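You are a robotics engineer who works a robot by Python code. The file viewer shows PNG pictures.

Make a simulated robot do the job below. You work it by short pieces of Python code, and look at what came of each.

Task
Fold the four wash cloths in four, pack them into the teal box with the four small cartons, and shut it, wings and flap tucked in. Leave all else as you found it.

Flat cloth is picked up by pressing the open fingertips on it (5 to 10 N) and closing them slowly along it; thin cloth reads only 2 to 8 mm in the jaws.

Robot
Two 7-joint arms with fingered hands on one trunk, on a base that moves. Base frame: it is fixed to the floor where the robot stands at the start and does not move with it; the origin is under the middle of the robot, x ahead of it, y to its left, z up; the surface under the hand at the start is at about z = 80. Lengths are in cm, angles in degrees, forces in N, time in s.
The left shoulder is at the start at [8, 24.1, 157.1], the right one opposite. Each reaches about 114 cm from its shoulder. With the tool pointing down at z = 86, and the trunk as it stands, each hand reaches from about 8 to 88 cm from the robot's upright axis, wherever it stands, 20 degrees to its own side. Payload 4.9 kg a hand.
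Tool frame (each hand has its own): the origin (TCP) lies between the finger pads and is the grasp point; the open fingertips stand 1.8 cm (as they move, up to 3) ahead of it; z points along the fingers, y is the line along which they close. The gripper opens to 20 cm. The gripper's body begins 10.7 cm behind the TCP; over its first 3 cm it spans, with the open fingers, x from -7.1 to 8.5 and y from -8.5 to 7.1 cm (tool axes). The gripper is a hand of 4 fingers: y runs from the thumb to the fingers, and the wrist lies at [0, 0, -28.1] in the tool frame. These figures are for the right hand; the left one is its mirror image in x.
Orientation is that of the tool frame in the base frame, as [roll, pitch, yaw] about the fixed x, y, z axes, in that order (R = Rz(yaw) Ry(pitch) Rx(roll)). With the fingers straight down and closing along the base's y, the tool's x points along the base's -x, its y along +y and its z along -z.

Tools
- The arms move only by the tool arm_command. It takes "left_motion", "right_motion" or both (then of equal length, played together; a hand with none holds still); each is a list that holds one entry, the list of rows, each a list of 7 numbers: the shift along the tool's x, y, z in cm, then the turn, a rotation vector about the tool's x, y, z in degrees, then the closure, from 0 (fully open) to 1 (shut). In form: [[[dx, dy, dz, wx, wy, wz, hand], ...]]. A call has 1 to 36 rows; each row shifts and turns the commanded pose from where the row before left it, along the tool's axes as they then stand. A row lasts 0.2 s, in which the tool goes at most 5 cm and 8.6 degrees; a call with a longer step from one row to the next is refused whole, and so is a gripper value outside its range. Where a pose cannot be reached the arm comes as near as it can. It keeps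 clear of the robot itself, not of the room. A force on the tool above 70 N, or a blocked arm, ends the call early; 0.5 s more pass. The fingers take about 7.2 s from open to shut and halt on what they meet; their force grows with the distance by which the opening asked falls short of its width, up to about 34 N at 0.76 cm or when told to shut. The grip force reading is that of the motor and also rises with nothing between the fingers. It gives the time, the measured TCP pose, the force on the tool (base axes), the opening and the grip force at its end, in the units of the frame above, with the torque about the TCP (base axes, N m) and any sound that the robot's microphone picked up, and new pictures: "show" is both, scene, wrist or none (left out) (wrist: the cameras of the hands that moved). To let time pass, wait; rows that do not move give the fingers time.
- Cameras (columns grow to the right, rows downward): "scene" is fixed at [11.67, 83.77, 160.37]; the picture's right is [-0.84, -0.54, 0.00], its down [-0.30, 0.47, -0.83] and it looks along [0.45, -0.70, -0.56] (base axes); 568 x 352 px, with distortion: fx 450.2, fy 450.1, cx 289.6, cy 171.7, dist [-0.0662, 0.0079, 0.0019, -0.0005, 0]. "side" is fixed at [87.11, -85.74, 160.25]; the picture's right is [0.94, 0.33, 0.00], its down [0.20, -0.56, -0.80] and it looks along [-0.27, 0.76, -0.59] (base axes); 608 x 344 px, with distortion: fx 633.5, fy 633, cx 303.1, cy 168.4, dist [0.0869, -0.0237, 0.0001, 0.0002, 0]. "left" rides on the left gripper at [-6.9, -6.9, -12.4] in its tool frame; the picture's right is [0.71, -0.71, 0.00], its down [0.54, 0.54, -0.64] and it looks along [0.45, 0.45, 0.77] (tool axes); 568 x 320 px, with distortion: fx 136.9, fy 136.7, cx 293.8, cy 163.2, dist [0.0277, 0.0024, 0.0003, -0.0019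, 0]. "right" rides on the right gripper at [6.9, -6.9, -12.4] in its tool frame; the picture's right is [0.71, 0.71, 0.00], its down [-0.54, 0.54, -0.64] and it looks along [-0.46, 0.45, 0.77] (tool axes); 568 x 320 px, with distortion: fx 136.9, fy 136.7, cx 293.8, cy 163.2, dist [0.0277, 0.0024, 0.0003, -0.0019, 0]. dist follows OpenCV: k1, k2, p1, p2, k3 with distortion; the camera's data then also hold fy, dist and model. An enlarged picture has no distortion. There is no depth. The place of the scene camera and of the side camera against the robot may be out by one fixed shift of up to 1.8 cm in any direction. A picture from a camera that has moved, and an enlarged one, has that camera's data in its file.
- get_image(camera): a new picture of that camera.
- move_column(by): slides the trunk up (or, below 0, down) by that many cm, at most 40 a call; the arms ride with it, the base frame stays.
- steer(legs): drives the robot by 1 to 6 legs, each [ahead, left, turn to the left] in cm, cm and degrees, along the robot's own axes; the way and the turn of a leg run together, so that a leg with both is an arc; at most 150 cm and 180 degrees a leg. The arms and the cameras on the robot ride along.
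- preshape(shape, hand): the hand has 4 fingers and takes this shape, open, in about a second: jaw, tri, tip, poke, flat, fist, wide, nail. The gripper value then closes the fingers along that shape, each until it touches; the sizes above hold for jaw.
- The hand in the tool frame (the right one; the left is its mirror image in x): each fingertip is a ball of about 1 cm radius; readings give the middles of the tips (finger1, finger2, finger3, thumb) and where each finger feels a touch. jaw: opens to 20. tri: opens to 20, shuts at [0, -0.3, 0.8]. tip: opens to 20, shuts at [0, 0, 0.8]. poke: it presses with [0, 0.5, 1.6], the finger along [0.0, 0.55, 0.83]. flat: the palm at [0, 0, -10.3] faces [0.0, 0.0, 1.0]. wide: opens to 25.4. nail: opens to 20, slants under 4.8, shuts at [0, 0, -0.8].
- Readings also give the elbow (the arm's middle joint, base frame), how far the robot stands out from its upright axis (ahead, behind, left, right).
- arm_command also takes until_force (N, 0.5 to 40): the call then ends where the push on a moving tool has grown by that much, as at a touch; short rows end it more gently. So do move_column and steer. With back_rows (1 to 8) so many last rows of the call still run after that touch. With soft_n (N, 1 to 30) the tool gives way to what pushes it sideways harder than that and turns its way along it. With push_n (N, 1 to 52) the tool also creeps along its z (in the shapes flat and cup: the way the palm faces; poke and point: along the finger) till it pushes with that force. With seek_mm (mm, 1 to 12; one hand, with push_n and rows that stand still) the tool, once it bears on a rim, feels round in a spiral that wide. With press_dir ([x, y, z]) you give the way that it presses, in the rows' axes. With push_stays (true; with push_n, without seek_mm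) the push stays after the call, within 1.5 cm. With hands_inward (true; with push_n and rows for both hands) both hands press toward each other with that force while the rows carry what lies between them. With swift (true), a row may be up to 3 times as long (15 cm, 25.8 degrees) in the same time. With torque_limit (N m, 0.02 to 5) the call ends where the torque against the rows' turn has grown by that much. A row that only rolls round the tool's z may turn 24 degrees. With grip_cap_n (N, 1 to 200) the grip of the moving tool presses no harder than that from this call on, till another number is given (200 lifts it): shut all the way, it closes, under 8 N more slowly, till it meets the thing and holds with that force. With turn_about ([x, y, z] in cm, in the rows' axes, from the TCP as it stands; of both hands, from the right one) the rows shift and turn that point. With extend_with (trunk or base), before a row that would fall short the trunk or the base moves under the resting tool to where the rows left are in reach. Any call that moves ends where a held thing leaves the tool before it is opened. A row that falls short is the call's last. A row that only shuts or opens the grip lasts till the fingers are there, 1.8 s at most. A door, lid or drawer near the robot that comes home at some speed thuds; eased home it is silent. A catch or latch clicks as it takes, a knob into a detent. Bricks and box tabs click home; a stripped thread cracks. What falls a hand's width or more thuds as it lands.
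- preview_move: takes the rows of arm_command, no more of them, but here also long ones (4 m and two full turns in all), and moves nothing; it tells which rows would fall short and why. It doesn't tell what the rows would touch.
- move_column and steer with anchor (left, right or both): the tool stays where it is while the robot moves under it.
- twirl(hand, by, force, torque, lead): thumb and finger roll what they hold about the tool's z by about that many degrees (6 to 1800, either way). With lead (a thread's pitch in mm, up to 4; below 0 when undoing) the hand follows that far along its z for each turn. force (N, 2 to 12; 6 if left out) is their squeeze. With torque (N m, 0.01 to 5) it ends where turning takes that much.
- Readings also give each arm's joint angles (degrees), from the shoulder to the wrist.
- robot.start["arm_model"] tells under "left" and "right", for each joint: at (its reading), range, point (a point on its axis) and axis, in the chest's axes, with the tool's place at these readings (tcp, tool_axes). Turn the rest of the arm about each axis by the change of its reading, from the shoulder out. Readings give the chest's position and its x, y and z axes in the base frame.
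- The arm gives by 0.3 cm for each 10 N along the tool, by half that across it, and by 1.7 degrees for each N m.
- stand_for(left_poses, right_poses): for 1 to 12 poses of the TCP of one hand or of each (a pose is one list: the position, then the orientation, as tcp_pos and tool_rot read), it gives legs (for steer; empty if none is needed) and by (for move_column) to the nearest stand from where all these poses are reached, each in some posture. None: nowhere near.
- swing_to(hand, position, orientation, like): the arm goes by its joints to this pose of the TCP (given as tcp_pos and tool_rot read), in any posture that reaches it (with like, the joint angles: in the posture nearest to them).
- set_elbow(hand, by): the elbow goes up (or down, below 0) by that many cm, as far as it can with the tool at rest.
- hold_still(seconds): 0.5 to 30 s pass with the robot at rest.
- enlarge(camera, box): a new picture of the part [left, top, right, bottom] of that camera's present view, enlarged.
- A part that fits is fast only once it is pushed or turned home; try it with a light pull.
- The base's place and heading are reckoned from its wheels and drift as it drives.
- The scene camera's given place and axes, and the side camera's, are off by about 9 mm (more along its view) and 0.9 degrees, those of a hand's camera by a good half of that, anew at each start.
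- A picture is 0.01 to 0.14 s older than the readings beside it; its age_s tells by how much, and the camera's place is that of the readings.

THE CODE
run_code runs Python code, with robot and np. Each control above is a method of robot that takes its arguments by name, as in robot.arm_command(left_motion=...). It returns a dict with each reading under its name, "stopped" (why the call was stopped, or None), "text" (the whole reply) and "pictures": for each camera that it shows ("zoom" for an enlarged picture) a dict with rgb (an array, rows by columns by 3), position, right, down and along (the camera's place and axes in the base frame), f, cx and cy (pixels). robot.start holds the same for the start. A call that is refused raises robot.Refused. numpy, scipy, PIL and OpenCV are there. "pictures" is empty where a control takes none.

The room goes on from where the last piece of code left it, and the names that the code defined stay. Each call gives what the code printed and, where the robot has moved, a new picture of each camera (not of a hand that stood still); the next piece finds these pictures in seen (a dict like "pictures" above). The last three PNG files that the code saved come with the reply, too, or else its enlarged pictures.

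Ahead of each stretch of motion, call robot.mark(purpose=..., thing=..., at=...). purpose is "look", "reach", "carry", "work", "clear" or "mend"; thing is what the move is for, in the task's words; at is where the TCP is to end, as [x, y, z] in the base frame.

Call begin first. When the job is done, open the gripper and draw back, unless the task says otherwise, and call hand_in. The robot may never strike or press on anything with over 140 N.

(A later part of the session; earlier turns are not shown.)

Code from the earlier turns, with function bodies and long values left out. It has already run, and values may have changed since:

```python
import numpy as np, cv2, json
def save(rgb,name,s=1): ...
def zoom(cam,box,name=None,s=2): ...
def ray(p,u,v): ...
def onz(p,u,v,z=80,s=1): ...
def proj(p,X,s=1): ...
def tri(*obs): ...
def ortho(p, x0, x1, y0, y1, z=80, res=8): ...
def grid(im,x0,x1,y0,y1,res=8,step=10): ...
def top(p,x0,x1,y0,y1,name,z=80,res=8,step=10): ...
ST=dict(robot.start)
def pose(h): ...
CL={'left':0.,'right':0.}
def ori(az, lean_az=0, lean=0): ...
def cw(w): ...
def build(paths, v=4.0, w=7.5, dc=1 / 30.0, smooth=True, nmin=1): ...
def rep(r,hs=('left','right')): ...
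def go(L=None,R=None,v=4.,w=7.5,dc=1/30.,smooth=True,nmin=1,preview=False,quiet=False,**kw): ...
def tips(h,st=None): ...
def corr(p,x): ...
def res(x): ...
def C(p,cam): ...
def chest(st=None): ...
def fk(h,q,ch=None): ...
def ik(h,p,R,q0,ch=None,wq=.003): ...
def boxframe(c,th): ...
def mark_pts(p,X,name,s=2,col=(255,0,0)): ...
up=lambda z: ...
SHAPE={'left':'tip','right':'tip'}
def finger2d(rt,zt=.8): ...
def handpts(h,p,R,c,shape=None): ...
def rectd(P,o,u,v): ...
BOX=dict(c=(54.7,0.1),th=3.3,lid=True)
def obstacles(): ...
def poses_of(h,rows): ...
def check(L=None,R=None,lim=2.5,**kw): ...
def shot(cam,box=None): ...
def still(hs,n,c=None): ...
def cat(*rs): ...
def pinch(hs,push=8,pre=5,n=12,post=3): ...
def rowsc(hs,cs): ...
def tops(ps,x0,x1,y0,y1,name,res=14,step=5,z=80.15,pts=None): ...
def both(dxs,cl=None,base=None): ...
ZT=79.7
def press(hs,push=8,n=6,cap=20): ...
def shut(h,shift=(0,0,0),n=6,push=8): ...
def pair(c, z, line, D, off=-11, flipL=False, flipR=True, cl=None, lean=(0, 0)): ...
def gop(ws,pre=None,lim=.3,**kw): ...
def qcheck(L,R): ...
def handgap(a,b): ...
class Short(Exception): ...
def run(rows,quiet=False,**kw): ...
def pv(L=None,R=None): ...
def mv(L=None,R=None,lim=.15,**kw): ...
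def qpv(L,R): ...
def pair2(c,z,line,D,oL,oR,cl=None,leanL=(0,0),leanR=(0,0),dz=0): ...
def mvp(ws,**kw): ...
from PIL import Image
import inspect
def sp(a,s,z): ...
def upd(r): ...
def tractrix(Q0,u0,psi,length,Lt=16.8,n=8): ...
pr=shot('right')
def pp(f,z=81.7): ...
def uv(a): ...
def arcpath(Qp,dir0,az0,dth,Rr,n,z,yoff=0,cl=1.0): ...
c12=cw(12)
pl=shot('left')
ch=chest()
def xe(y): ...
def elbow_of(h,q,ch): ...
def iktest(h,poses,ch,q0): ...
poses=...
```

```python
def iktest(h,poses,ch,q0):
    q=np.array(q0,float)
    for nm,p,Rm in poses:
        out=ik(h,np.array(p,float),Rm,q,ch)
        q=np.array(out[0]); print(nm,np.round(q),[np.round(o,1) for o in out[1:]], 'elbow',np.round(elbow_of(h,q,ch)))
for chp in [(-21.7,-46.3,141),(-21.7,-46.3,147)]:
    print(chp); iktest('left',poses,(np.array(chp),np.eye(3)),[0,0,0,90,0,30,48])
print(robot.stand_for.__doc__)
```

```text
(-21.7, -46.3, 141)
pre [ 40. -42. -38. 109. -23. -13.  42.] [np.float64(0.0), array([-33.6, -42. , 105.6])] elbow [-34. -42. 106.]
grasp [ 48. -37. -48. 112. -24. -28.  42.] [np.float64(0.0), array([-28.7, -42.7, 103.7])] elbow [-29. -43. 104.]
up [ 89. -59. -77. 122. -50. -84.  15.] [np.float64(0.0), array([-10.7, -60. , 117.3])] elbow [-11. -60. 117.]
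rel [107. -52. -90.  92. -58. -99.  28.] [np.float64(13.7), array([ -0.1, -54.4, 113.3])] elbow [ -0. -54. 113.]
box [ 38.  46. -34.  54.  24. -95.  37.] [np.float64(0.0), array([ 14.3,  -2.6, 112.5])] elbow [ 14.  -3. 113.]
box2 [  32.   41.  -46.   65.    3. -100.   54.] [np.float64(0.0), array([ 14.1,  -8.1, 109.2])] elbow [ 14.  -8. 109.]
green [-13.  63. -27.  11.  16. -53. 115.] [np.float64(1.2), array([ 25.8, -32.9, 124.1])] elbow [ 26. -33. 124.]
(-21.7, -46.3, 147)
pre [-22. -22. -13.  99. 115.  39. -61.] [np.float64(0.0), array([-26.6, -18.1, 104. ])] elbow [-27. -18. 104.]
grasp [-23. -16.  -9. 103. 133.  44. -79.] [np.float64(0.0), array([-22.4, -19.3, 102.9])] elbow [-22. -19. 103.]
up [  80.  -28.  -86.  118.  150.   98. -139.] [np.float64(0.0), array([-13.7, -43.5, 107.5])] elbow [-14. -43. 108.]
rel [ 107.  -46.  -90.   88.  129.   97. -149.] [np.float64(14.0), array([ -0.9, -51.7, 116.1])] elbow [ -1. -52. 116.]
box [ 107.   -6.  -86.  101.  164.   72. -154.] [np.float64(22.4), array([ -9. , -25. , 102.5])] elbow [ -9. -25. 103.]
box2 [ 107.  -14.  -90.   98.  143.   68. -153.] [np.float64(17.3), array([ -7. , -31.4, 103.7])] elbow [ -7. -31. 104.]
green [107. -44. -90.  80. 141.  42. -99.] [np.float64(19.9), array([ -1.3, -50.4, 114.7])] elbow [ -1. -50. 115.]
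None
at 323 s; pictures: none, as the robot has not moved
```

```python
def ikn(h,p,Rm,ch,q7=None):
    s=1 if h=='left' else -1
    best=None
    for q0 in ([0,0,0,90,0,-30,0],[10*s,30,-20*s,70,0,-80,0],[0,-20,0,100,0,20,0],[20*s,-10,-40*s,100,0,20,0]):
      for j7 in ((-100,0,100) if q7 is None else (q7,)):
        q0=list(q0); q0[6]=j7
        out=ik(h,np.array(p,float),Rm,np.array(q0,float),ch)
        q=np.array(out[0]); el=elbow_of(h,q,ch); sh=ch[0]+ch[1]@np.array([7.3,24.2*s,0])
        cost=out[1]*20+abs(q[4])*0.1+max(0,-s*(el[1]-sh[1])-8)*2+abs(q[0])*.05
        if best is None or cost<best[0]: best=(cost,q,out[1],el)
    return best[1:]
for chp in [(-21.7,-46.3,141),(-21.7,-46.3,147)]:
    print(chp)
    for nm,p,Rm in poses:
        q,e,el=ikn('left',p,Rm,(np.array(chp),np.eye(3))); print(' ',nm,np.round(q),round(float(e),1),np.round(el))
```

```text
(-21.7, -46.3, 141)
  pre [ -9. -26. -21. 109. -58. -38. 104.] 0.0 [-30. -21.  99.]
  grasp [ -3. -19. -24. 112. -41. -46.  86.] 0.0 [-25. -23.  97.]
  up [  41.   21.  -77.  122.   12. -115.   91.] 0.0 [  1. -14. 100.]
  rel [   2.   45.  -36.   51.   39. -115.   76.] 0.0 [ 20. -23. 112.]
  box [ 22.  43.   3.  54.  -2. -97.  24.] 0.0 [ 17. -10. 111.]
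  box2 [  30.   40.  -43.   65.    1. -100.   52.] 0.0 [ 14.  -9. 109.]
  green [-15.  62.  -6.  11.  -2. -53. 112.] 1.2 [ 26. -33. 124.]
(-21.7, -46.3, 147)
  pre [-12. -23. -19.  99. -66. -35. 116.] 0.0 [-28. -20. 104.]
  grasp [ -0. -19. -25. 103. -46. -39.  93.] 0.0 [-25. -24. 103.]
  up [   0.    3.  -26.  118.   -6. -107.   71.] 0.0 [ -8. -24. 103.]
  rel [ -12.   44.   -3.   39.   10. -110.   63.] 0.0 [ 19. -30. 118.]
  box [ 23.  43.  -1.  45.   0. -88.  25.] 0.0 [ 17.  -9. 117.]
  box2 [ 28.  39. -42.  56.   1. -92.  54.] 0.0 [ 14. -10. 115.]
  green [-14.  58. -10.  11.   1. -47. 113.] 3.3 [ 25. -33. 127.]
at 323 s; pictures: none, as the robot has not moved
```

```python
robot.mark(purpose='reach',thing='white wash cloth',at=[27,-40,80])
r=robot.steer(legs=[[-13.5,0,0]]); upd(r); print(r['stopped'],r['robot x, y, heading'])
r=robot.preshape(shape='jaw',hand='left'); upd(r); SHAPE['left']='jaw'; CL['left']=0
r=robot.move_column(by=-12,anchor='both'); upd(r); rep(r,['left','right'])
L=[(np.array([29,-41,86]),ori(25,3,30),cw(15)),(np.array([26,-40,80]),ori(48,3,62),cw(11))]
print(check(L,None)); print(pv(L,None))
```

```text
None [-22.42, -46.11, 0.7]
t 327.8 stopped: None
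  left [33.61, -41.97, 85.28] [-179.4, 0.0, 94.9] F [0.5, 1.0, -0.3] w 19.96 g 0.1 q [-71.7, 16.5, 59.3, 99.7, -14.6, -108.1, 13.3]
  right [39.46, -89.09, 99.08] [-179.7, 0.0, -104.8] F [1.1, -0.9, -0.9] w 5.07 g 0.2 q [73.4, 57.8, -88.5, 104.0, 58.4, -98.3, -137.0]
near (of 20 ): {('left', 'table'): (-5.7, 19)}
-5.7
True
at 328 s; pictures: scene, right, left, side
```

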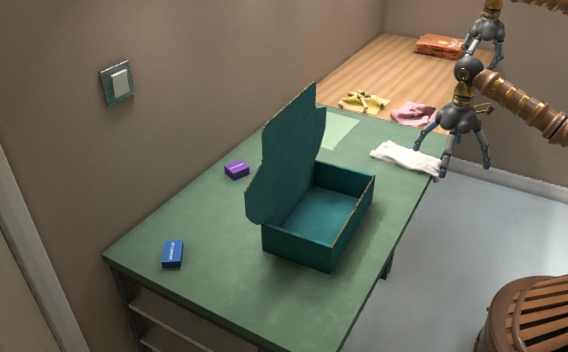

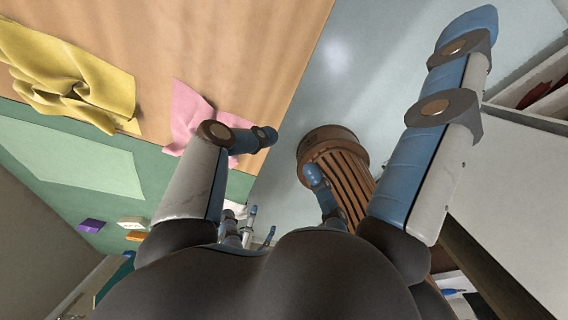

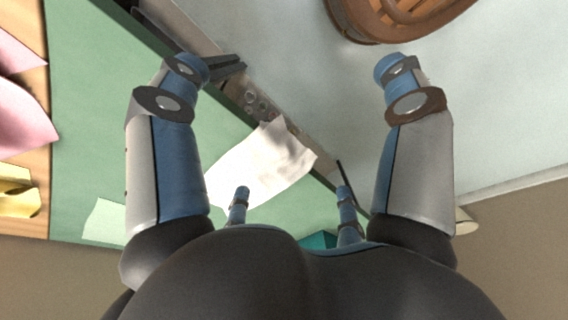

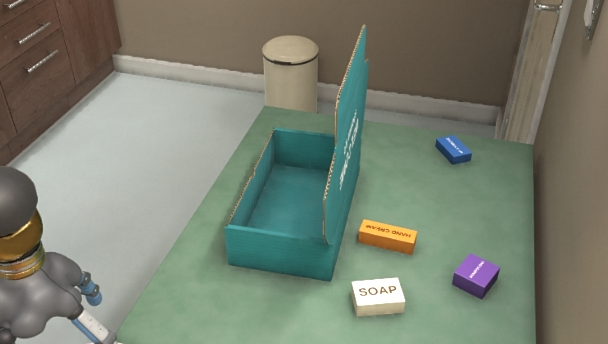

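```python
def slabd(P):
    dx=(xe(P[:,1])-P[:,0]); dz=np.maximum(P[:,2]-80,76.8-P[:,2])
    d=np.where((dx<0)&(dz<0),np.maximum(dx,dz),np.hypot(np.maximum(dx,0),np.maximum(dz,0)))
    return d-P[:,3]
def edgecheck(h,ws):
    out=[]
    for p,Rm,c in ws:
        P=np.array(handpts(h,np.array(p,float),Rm,c)); d=slabd(P); i=d.argmin(); out.append((round(float(d[i]),1),np.round(P[i,:3],1).tolist()))
    return out
print(edgecheck('left',L))
r=go(L,None,w=8)
print(ST['left_elbow'])
pl=shot('left'); Image.fromarray(pl['rgb']).resize((1136,640),Image.LANCZOS).save('left_now.png')
zl=zoom('left',[190,40,410,200],'zl.png')
zs=zoom('scene',[400,140,470,190],'zs.png')
```

```text
[(7.7, [32.6, -48.7, 86.9]), (8.2, [28.6, -35.3, 83.7])]
t 331.2 stopped: None
  left [25.98, -40.03, 79.91] [126.9, 38.8, 118.3] F [3.0, 2.3, -0.8] w 10.71 g 0.0 q [-82.6, -26.9, 16.4, 104.5, -56.9, -66.2, 135.9]
  > left joints allow a turn about the tool's z of: [310.0, -40.0]
[-15.69, -5.2, 105.3]
at 331 s; pictures: scene, left, side, left_now.png, zl.png, zs.png
```

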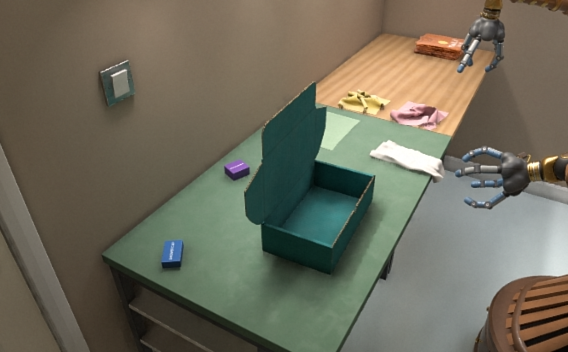

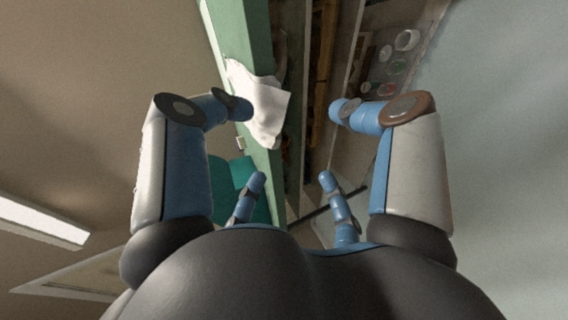

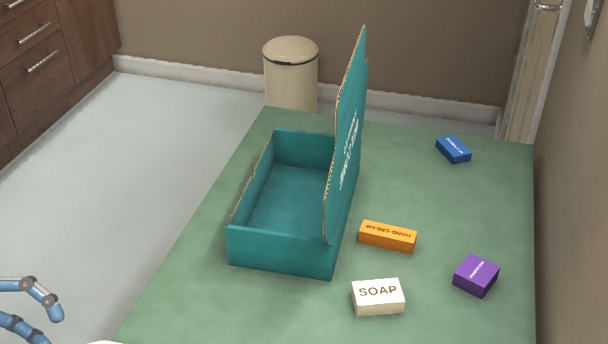

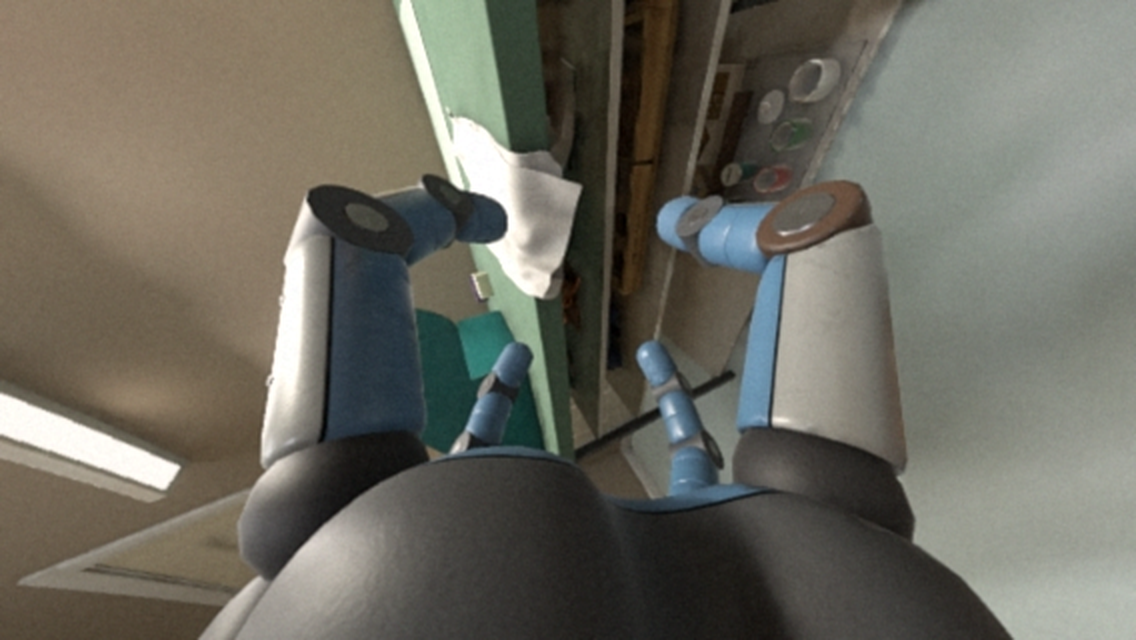

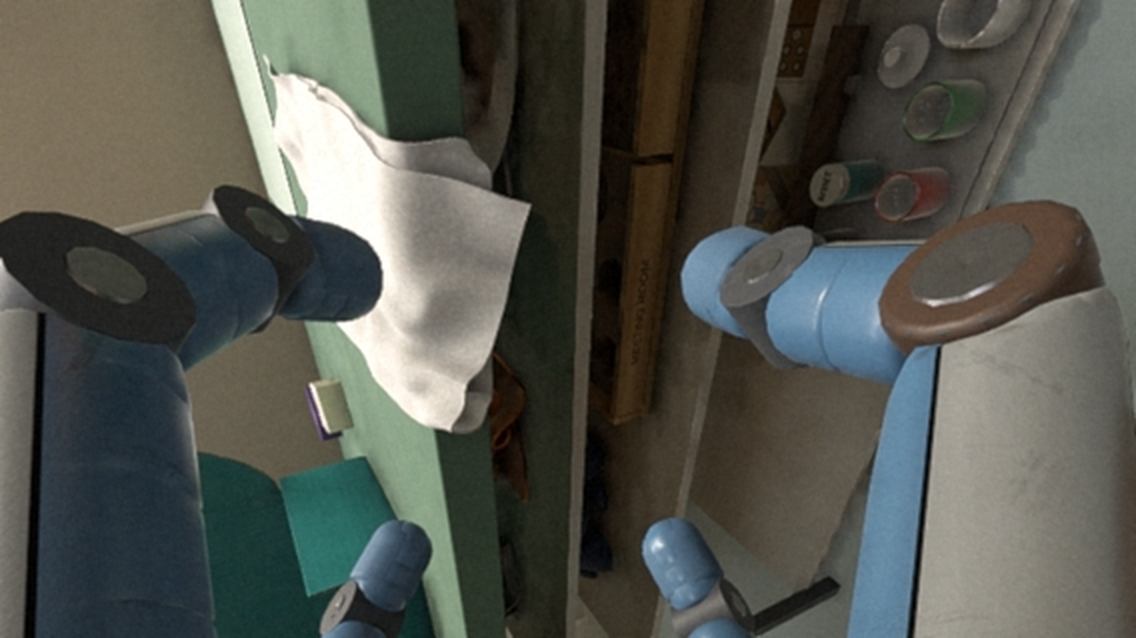

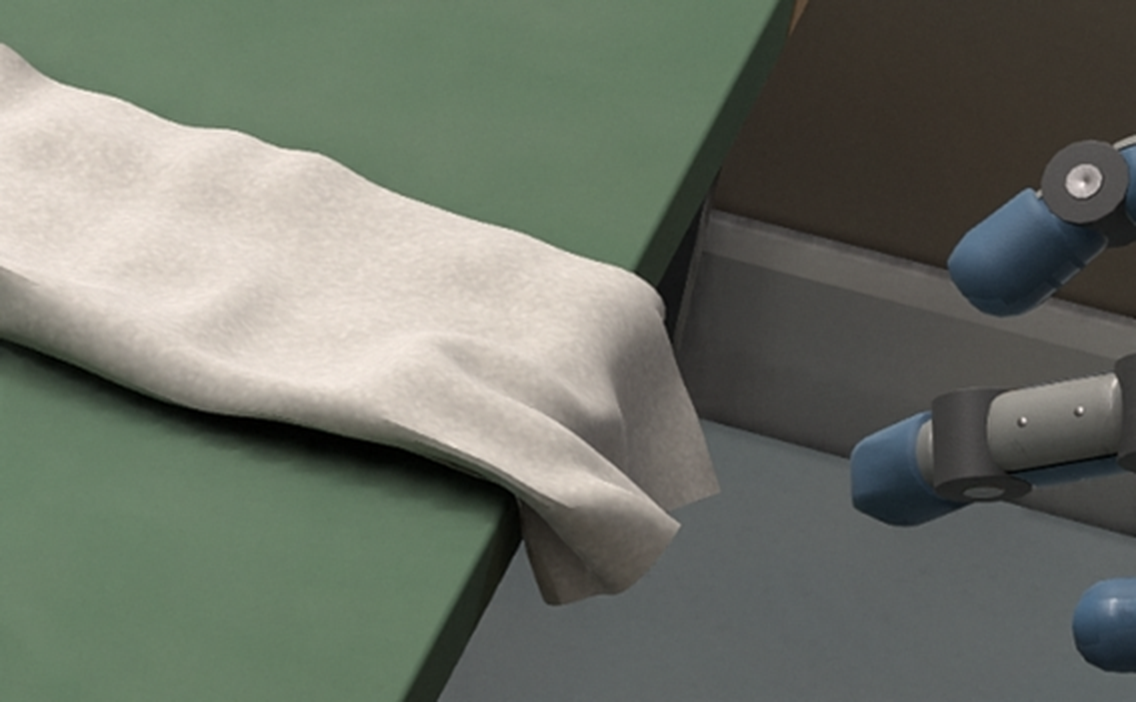

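```python
T=tips('left'); print(np.round(T,1))
cs=C(zs,'scene')
print([np.round(proj(cs,t,2)) for t in T])
pr=shot('right'); tops([pr],28,68,-100,-30,'tops_now.png',12,z=ZT)
for nm,a,b in [('top corner',(530,205),(718,491)),('fold out',(452,430),(680,525)),('bottom low',(478,428),(553,603))]:
    print(nm,tri((zl,*a,2),(cs,*b,2)))
for uvv in [(368,0),(385,130),(437,470),(447,638)]: print('edge',np.round(onz(zl,*uvv,ZT,2),1),np.round(onz(zl,*uvv,80,2),1))
for uvv in [(790,0),(636,270),(515,497),(400,700)]: print('edge scene',np.round(onz(cs,*uvv,ZT,2),1))
print(zl['position'])
```

```text
[[ 29.1 -44.4  83.5]
 [ 28.5 -35.3  83.5]
 [ 24.2 -35.7  75.6]
 [ 24.9 -44.5  75.6]]
[array([[1010.,  304.]]), array([[921., 506.]]), array([[1044.,  855.]]), array([[1121.,  646.]])]
top corner (array([ 34.26, -44.5 ,  76.3 ]), [0.062274606604094895, 0.062274606604120465])
fold out (array([ 33.45, -36.62,  80.24]), [0.10628932781724626, 0.10628932781724836])
bottom low (array([ 35.38, -34.85,  78.38]), [0.12803816329377923, 0.1280381632937855])
edge [ 38.9 -49.6  79.7] [ 37.8 -49.7  80. ]
edge [ 39.1 -46.1  79.7] [ 37.9 -46.3  80. ]
edge [ 38.2 -30.5  79.7] [ 37.1 -31.5  80. ]
edge [42.3 -8.2 79.7] [ 40.9 -10.3  80. ]
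edge scene [ 38.5 -62.1  79.7]
edge scene [ 37.8 -47.5  79.7]
edge scene [ 37.1 -36.6  79.7]
edge scene [ 36.7 -27.8  79.7]
[ 15.61 -50.36  85.8 ]
at 331 s; pictures: tops_now.png
```

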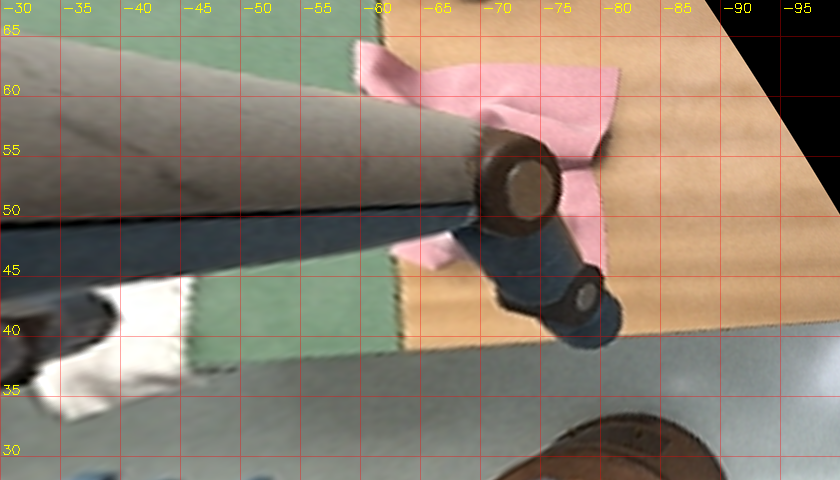

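```python
def scoop(y,dx,z,W,lean,az,ea=3.3):
    Rm=ori(az,ea,lean); zt=Rm[:,2]; f=np.array([*uv(ea),0]); u=np.cross(np.cross(zt,[0,0,1.]),zt); u/=np.linalg.norm(u)
    low=np.array([xe(y),y,z])+dx*f
    return (low+(W/2+1)*0.7071*u-0.8*zt,Rm,cw(W))
y0=-39.8
L=[scoop(y0,-6,74.6,10.7,70,48.3),scoop(y0,-0.2,74.9,10.7,70,48.3),scoop(y0,-1.35,76.4,8.5,70,48.3),scoop(y0,-1.45,78.5,6,70,48.3),scoop(y0,-1.45,80.5,3.5,68,48.3)]
print(edgecheck('left',L)); print(pv(L,None))
robot.mark(purpose='reach',thing='white wash cloth',at=list(L[-1][0]))
r=go(L[:2],None,v=2.0)
zl=zoom('left',[190,40,410,200],'zl.png')
r=go(L[2:],None,v=1.0)
zl2=zoom('left',[190,40,410,200],'zl2.png')
zs=zoom('scene',[400,140,470,190],'zs.png')
```

```text
Traceback (most recent call last):
  File "code106", line 6, in <module>
    L=[scoop(y0,-6,74.6,10.7,70,48.3),scoop(y0,-0.2,74.9,10.7,70,48.3),scoop(y0,-1.35,76.4,8.5,70,48.3),scoop(y0,-1.45,78.5,6,70,48.3),scoop(y0,-1.45,80.5,3.5,68,48.3)]
       ~~~~~^^^^^^^^^^^^^^^^^^^^^^^^^
  File "code106", line 2, in scoop
    Rm=ori(az,ea,lean); zt=Rm[:,2]; f=np.array([*uv(ea),0]); u=np.cross(np.cross(zt,[0,0,1.]),zt); u/=np.linalg.norm(u)
                           ~~^^^^^
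TypeError: Single rotation is not subscriptable.
at 331 s; pictures: none, as the robot has not moved
```

```python
def scoop(y,dx,z,W,lean,az,ea=3.3):
    Rm=ori(az,ea,lean); zt=Rm.as_matrix()[:,2]; f=np.array([*uv(ea),0]); u=np.cross(np.cross(zt,[0,0,1.]),zt); u/=np.linalg.norm(u)
    low=np.array([xe(y),y,z])+dx*f
    return (low+(W/2+1)*0.7071*u-0.8*zt,Rm,cw(W))
y0=-39.8
L=[scoop(y0,-6,74.6,10.7,70,48.3),scoop(y0,-0.2,74.9,10.7,70,48.3),scoop(y0,-1.35,76.4,8.5,70,48.3),scoop(y0,-1.45,78.5,6,70,48.3),scoop(y0,-1.45,80.5,3.5,68,48.3)]
print(edgecheck('left',L)); assert pv(L,None)
robot.mark(purpose='reach',thing='white wash cloth',at=list(L[-1][0]))
r=go(L[:2],None,v=2.0)
zl=zoom('left',[190,40,410,200],'zl.png')
r=go(L[2:],None,v=1.0)
zl2=zoom('left',[190,40,410,200],'zl2.png')
zs=zoom('scene',[400,140,470,190],'zs.png')
```

```text
[(3.2, [34.2, -35.5, 83.0]), (0.9, [36.9, -35.3, 74.9]), (0.4, [35.8, -36.2, 76.4]), (0.4, [35.8, -37.1, 78.5]), (0.5, [35.8, -37.9, 80.5])]
t 333.3 stopped: None
  left [38.01, -39.78, 79.38] [117.4, 41.5, 112.1] F [2.8, 1.2, -2.4] w 10.71 g 0.1 q [-84.5, -18.2, 31.7, 91.1, -65.9, -52.0, 137.9]
  > left joints allow a turn about the tool's z of: [310.0, -30.0]
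t 336.1 stopped: None
  left [36.02, -39.92, 82.59] [119.9, 40.9, 113.9] F [3.6, 1.9, -2.0] w 4.25 g 10.0 q [-82.8, -21.0, 28.3, 99.4, -59.7, -56.3, 131.5]
  > left joints allow a turn about the tool's z of: [310.0, -40.0]
at 337 s; pictures: scene, left, side, zl.png, zl2.png, zs.png
```

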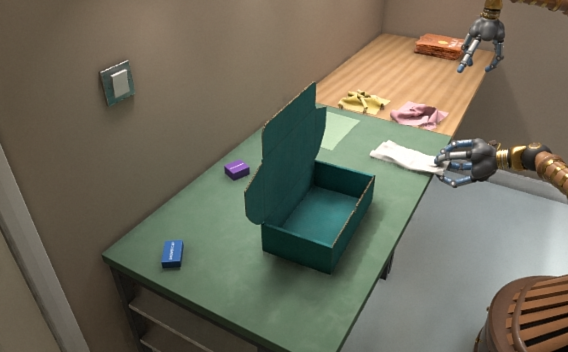

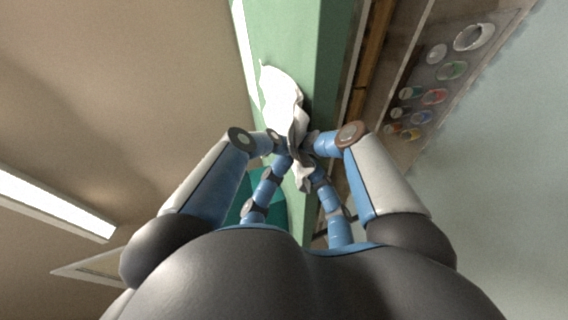

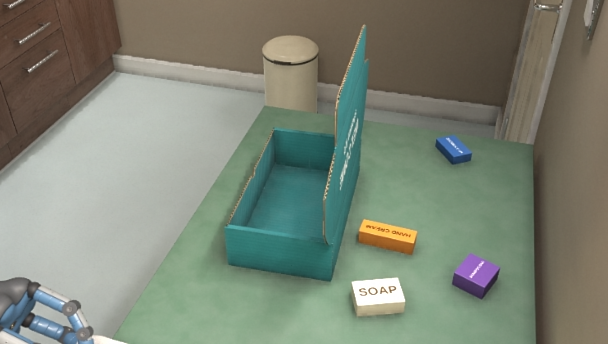

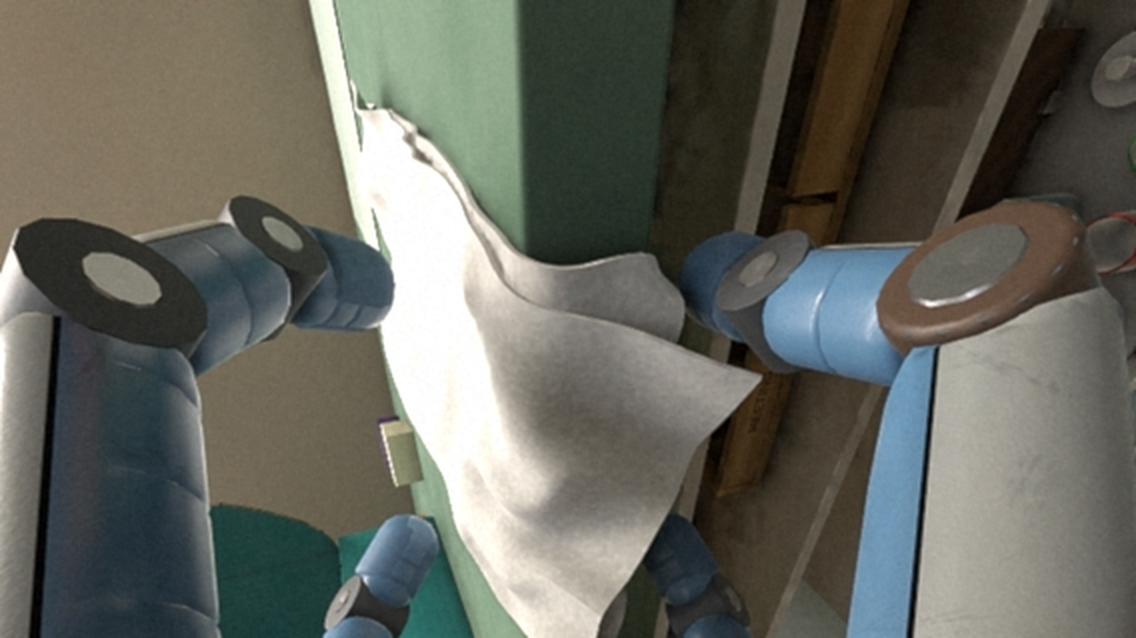

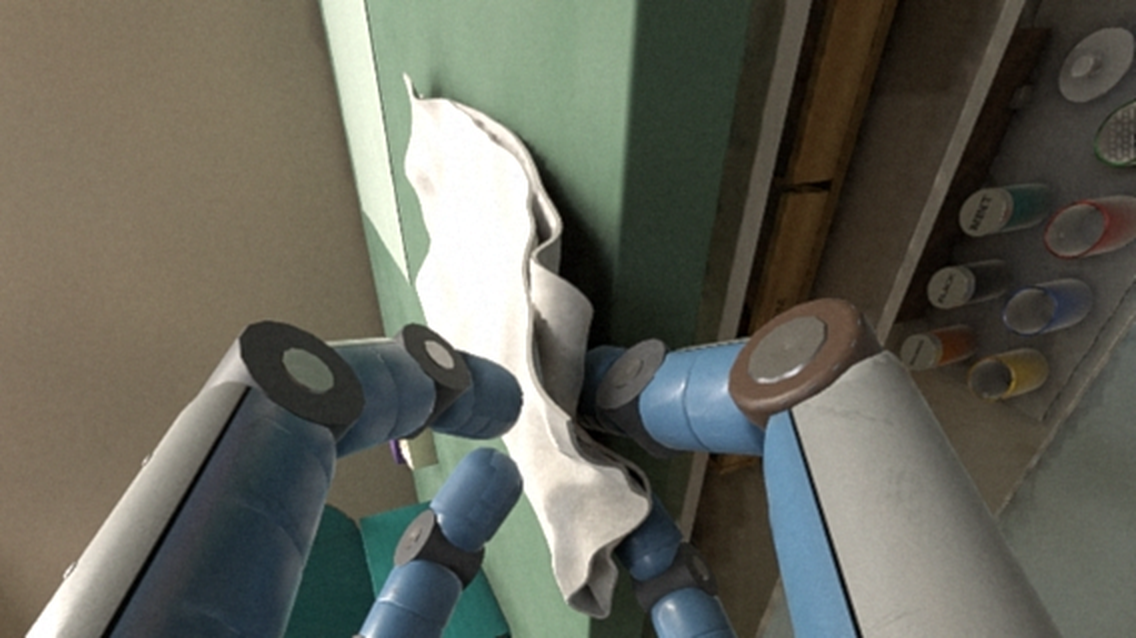

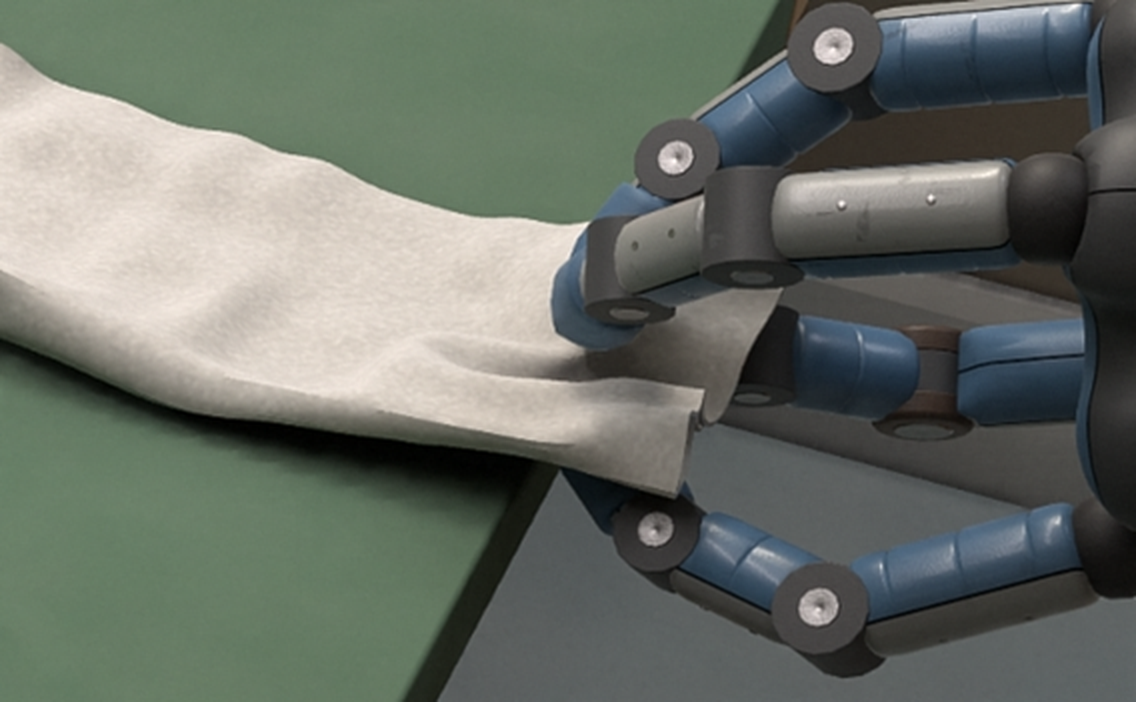

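```python
print(ST['left_fingertips'], ST.get('left_touch'))
r=run(rowsc(['left'],[1.0,1.0]),grip_cap_n=12)
print(ST['left_fingertips'], ST.get('left_touch'))
zl2=zoom('left',[220,90,380,200],'zl2.png')
zs=zoom('scene',[400,140,470,190],'zs.png')
```

```text
[[-1.95, -0.03, 0.55], [0.05, 2.09, 0.58], [4.09, -0.01, 0.63], [-0.07, -2.24, 0.65]] None
t 338.7 stopped: None
  left [36.01, -39.93, 82.59] [119.9, 40.9, 113.9] F [3.6, 1.9, -1.9] w 2.35 g 12.0 q [-82.8, -21.0, 28.2, 99.4, -59.8, -56.3, 131.6]
  > left joints allow a turn about the tool's z of: [310.0, -40.0]
[[-1.09, 0.17, 0.4], [0.3, 0.81, 0.08], [2.35, -0.03, 0.17], [-0.06, -1.53, 0.48]] None
at 339 s; pictures: scene, left, side, zl2.png, zs.png
```

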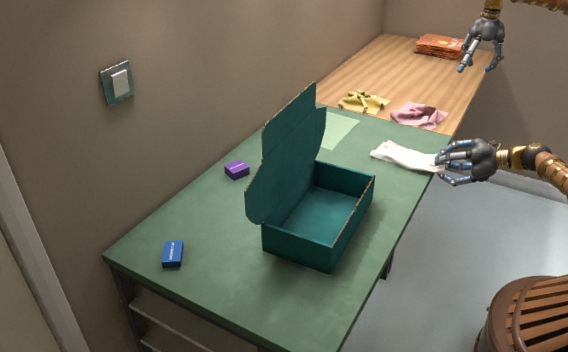

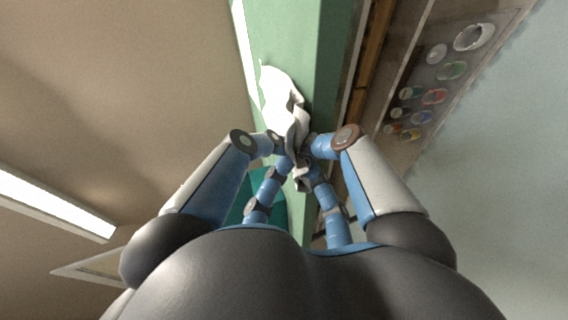

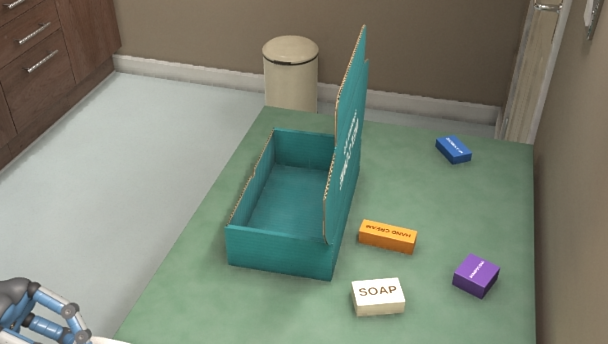

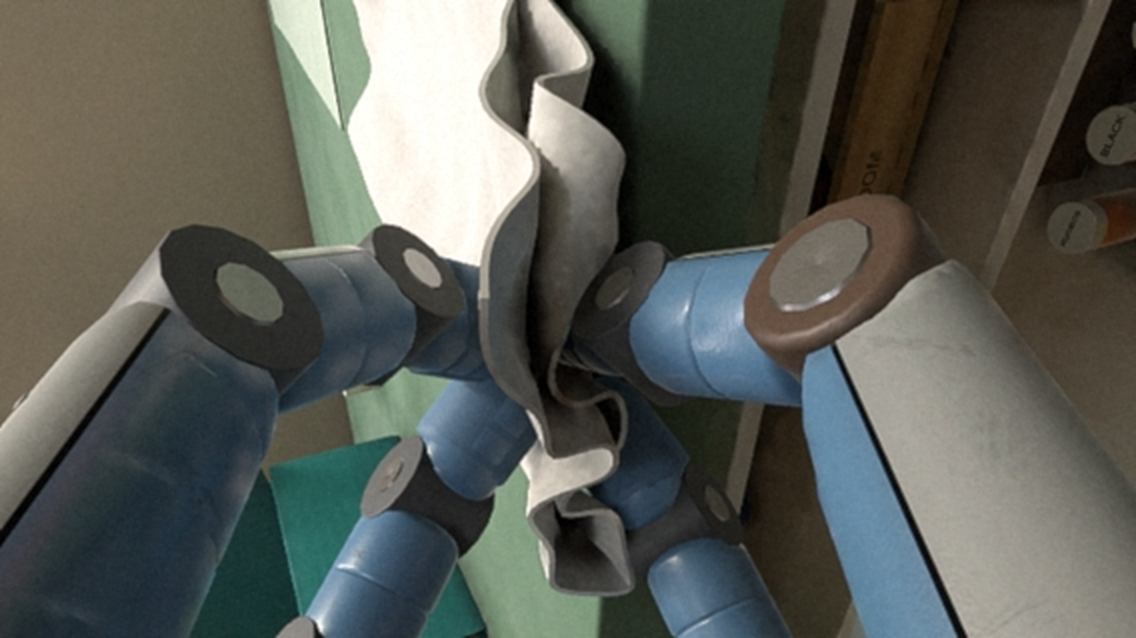

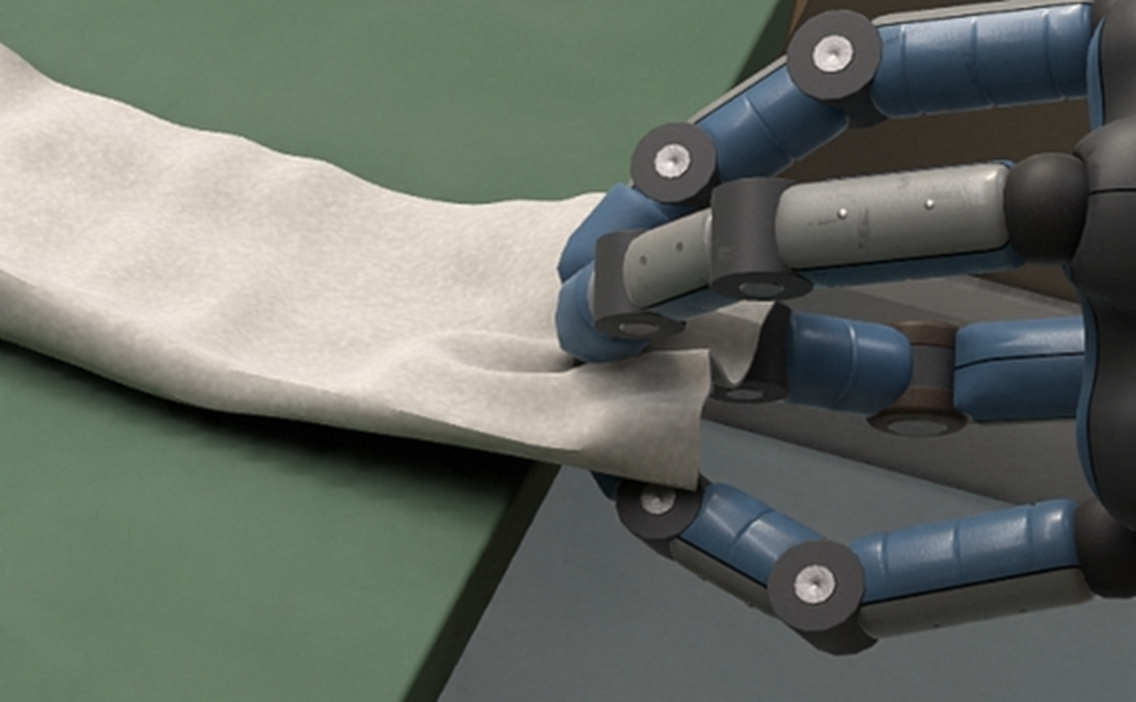

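```python
robot.mark(purpose='work',thing='white wash cloth',at=[43,-40,83.5])
L=[(np.array([34.5,-39.9,86]),ori(46,1,58),1.0),(np.array([32.8,-39.9,89.5]),ori(45,0,45),1.0),(np.array([32.3,-39.9,91.6]),ori(45,0,35),1.0)]
assert pv(L,None)
r=go(L,None,v=1.5,w=5)
print(ST['left_fingertips'])
zs=zoom('scene',[380,125,480,195],'zs.png')
pl=shot('left'); pr=shot('right')
tops([pl,pr],28,60,-56,-24,'tops_now.png',16,z=ZT+.3)
```

```text
t 340.9 stopped: None
  left [32.24, -39.95, 91.61] [153.6, 24.0, 129.3] F [2.6, 1.9, -3.1] w 2.04 g 12.1 q [-82.4, -16.0, 42.6, 124.1, -12.4, -85.5, 86.1]
  > left joints allow a turn about the tool's z of: [270.0, -90.0]
[[-1.03, 0.23, 0.49], [0.19, 0.68, 0.28], [2.24, -0.12, 0.2], [-0.06, -1.43, 0.57]]
at 342 s; pictures: scene, left, side, zs.png, tops_now.png
```

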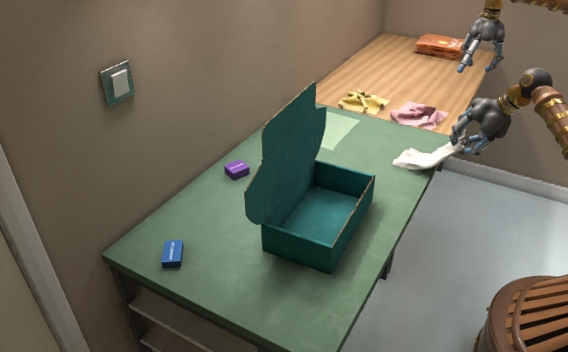

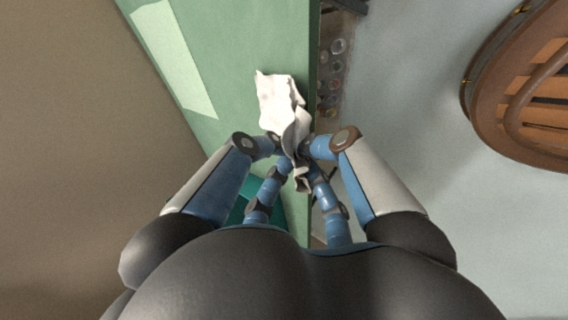

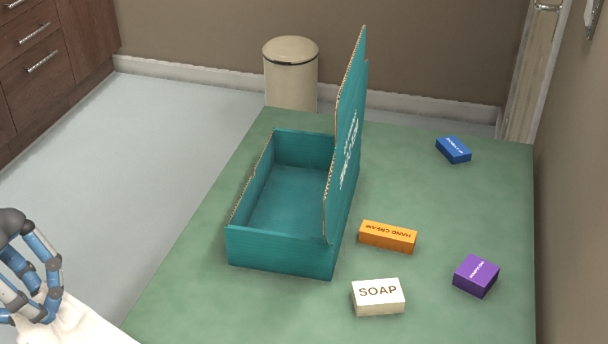

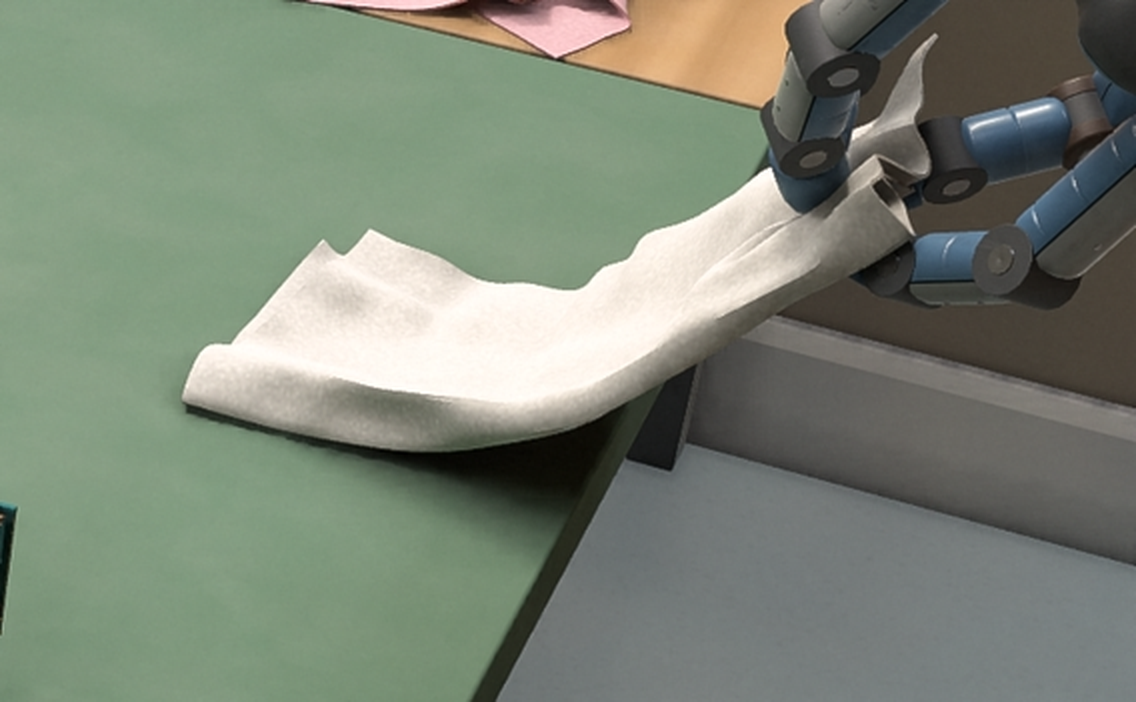

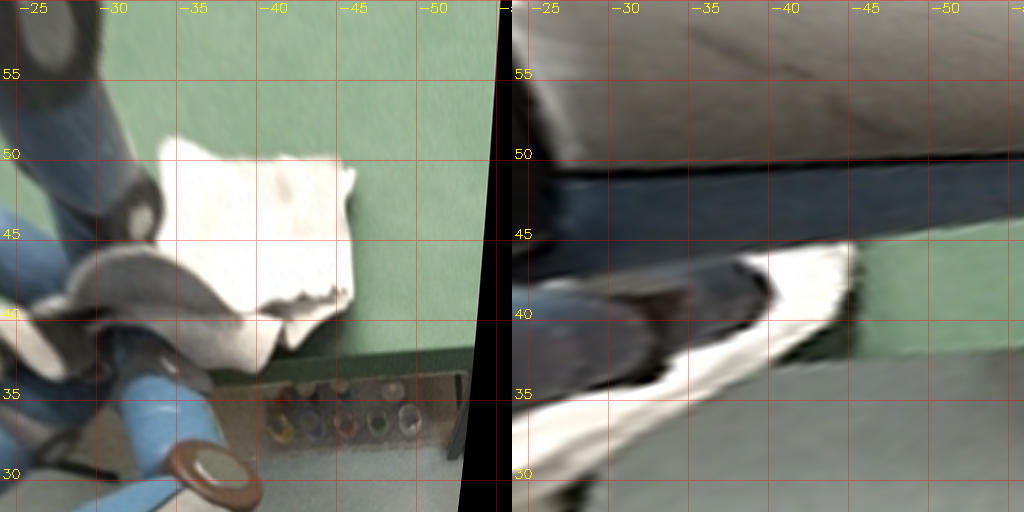

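```python
def fp(x,z,lean,y=-39.9,az=45): return (np.array([x,y,z]),ori(az,0,lean),1.0)
L1=[fp(28.7,91.8,35)]
L2=[fp(32,92,22),fp(35.5,91,10),fp(38.7,89.3,-3),fp(41.2,86.8,-16)]
assert pv(L1+L2+[fp(42.8,83.8,-28)],None)
r=go(L1,None,v=1.2,w=5)
pl=shot('left')
r=go(L2,None,v=1.5,w=5)
zs=zoom('scene',[380,125,480,195],'zs.png')
pl2=shot('left')
tops([pl,pl2],28,60,-56,-24,'tops_now.png',16,z=ZT+.3)
```

```text
t 343.2 stopped: None
  left [28.73, -39.83, 91.78] [153.4, 24.0, 129.4] F [4.9, 3.0, -2.1] w 2.04 g 12.2 q [-82.9, -20.4, 38.0, 127.7, -13.6, -87.2, 91.8]
  > left joints allow a turn about the tool's z of: [270.0, -90.0]
t 346.3 stopped: None
  left [41.17, -40.02, 86.82] [-168.4, -11.3, 133.8] F [0.4, 0.0, -0.5] w 2.04 g 12.2 q [-47.2, 35.5, 51.7, 75.1, -28.2, -113.8, 41.5]
  > left joints allow a turn about the tool's z of: [210.0, -150.0]
at 346 s; pictures: scene, left, side, zs.png, tops_now.png
```

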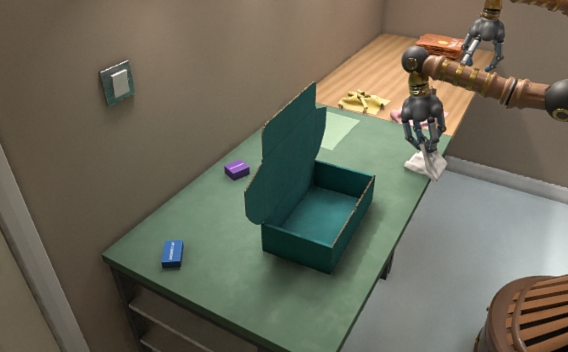

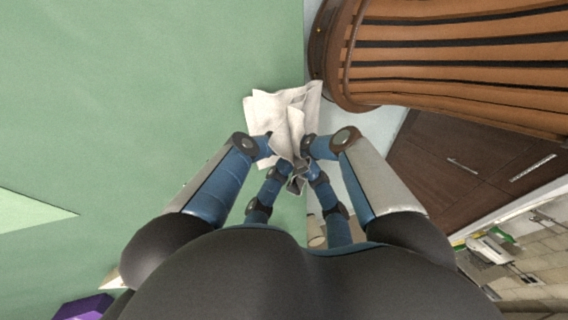

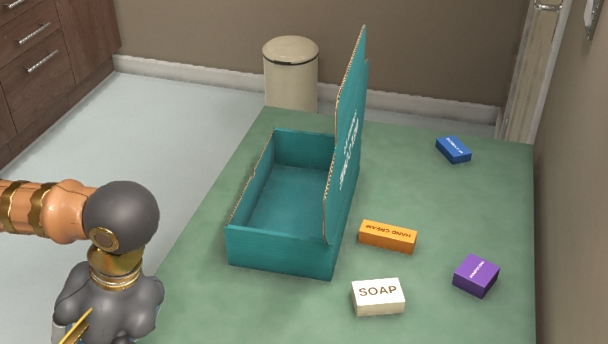

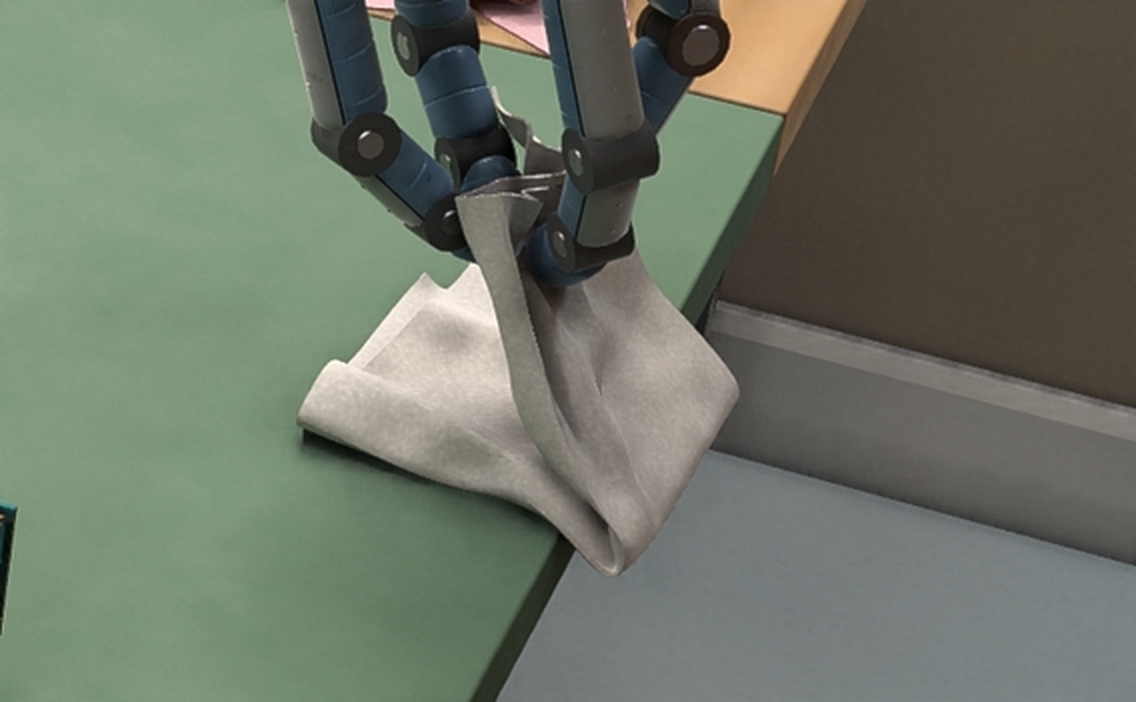

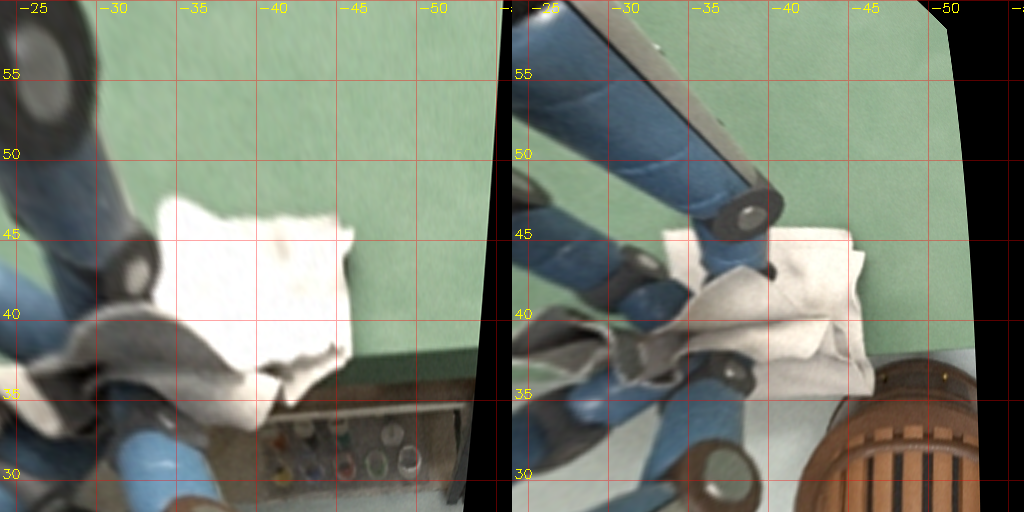

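```python
r=go([fp(42.7,83.9,-26)],None,v=1.0,w=4)
r=run(rowsc(['left'],[cw(5),cw(5)]))
zs0=zoom('scene',[380,125,480,195],'zs0.png')
L=[(np.array([45.3,-39.9,84.0]),ori(45,0,-22),cw(5)),(np.array([47,-39.9,85.5]),ori(45,0,-12),cw(5)),(np.array([47,-39.9,89]),ori(45,0,0),cw(6))]
robot.mark(purpose='clear',thing='white wash cloth',at=[47,-40,89])
mv(L,None,v=1.2,w=5)
zs=zoom('scene',[380,125,480,195],'zs.png')
pl=shot('left'); pr=shot('right')
tops([pl,pr],28,60,-56,-24,'tops_now.png',16,z=ZT+.5)
```

```text
t 347.7 stopped: None
  left [42.69, -39.88, 83.91] [-160.9, -18.1, 131.8] F [0.3, 1.4, -0.3] w 2.04 g 11.8 q [-36.7, 43.3, 49.7, 53.4, -32.3, -111.3, 43.1]
  > left joints allow a turn about the tool's z of: [230.0, -140.0]
t 348.9 stopped: None
  left [42.74, -39.83, 83.86] [-160.9, -18.0, 131.9] F [0.2, 1.3, -0.2] w 5.13 g 0.0 q [-36.6, 43.3, 49.7, 53.4, -32.3, -111.2, 43.1]
  > left joints allow a turn about the tool's z of: [230.0, -140.0]
near (of 8 ): {('left', 'table'): (1.1, 0)}
t 351.1 stopped: None
  left [46.94, -39.92, 89.04] [179.8, 0.1, 135.0] F [0.1, 2.2, -1.4] w 6.05 g 0.0 q [-49.8, 33.5, 51.0, 82.8, -26.1, -103.5, 41.7]
  > left joints allow a turn about the tool's z of: [240.0, -150.0]
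at 351 s; pictures: scene, left, side, zs0.png, zs.png, tops_now.png
```

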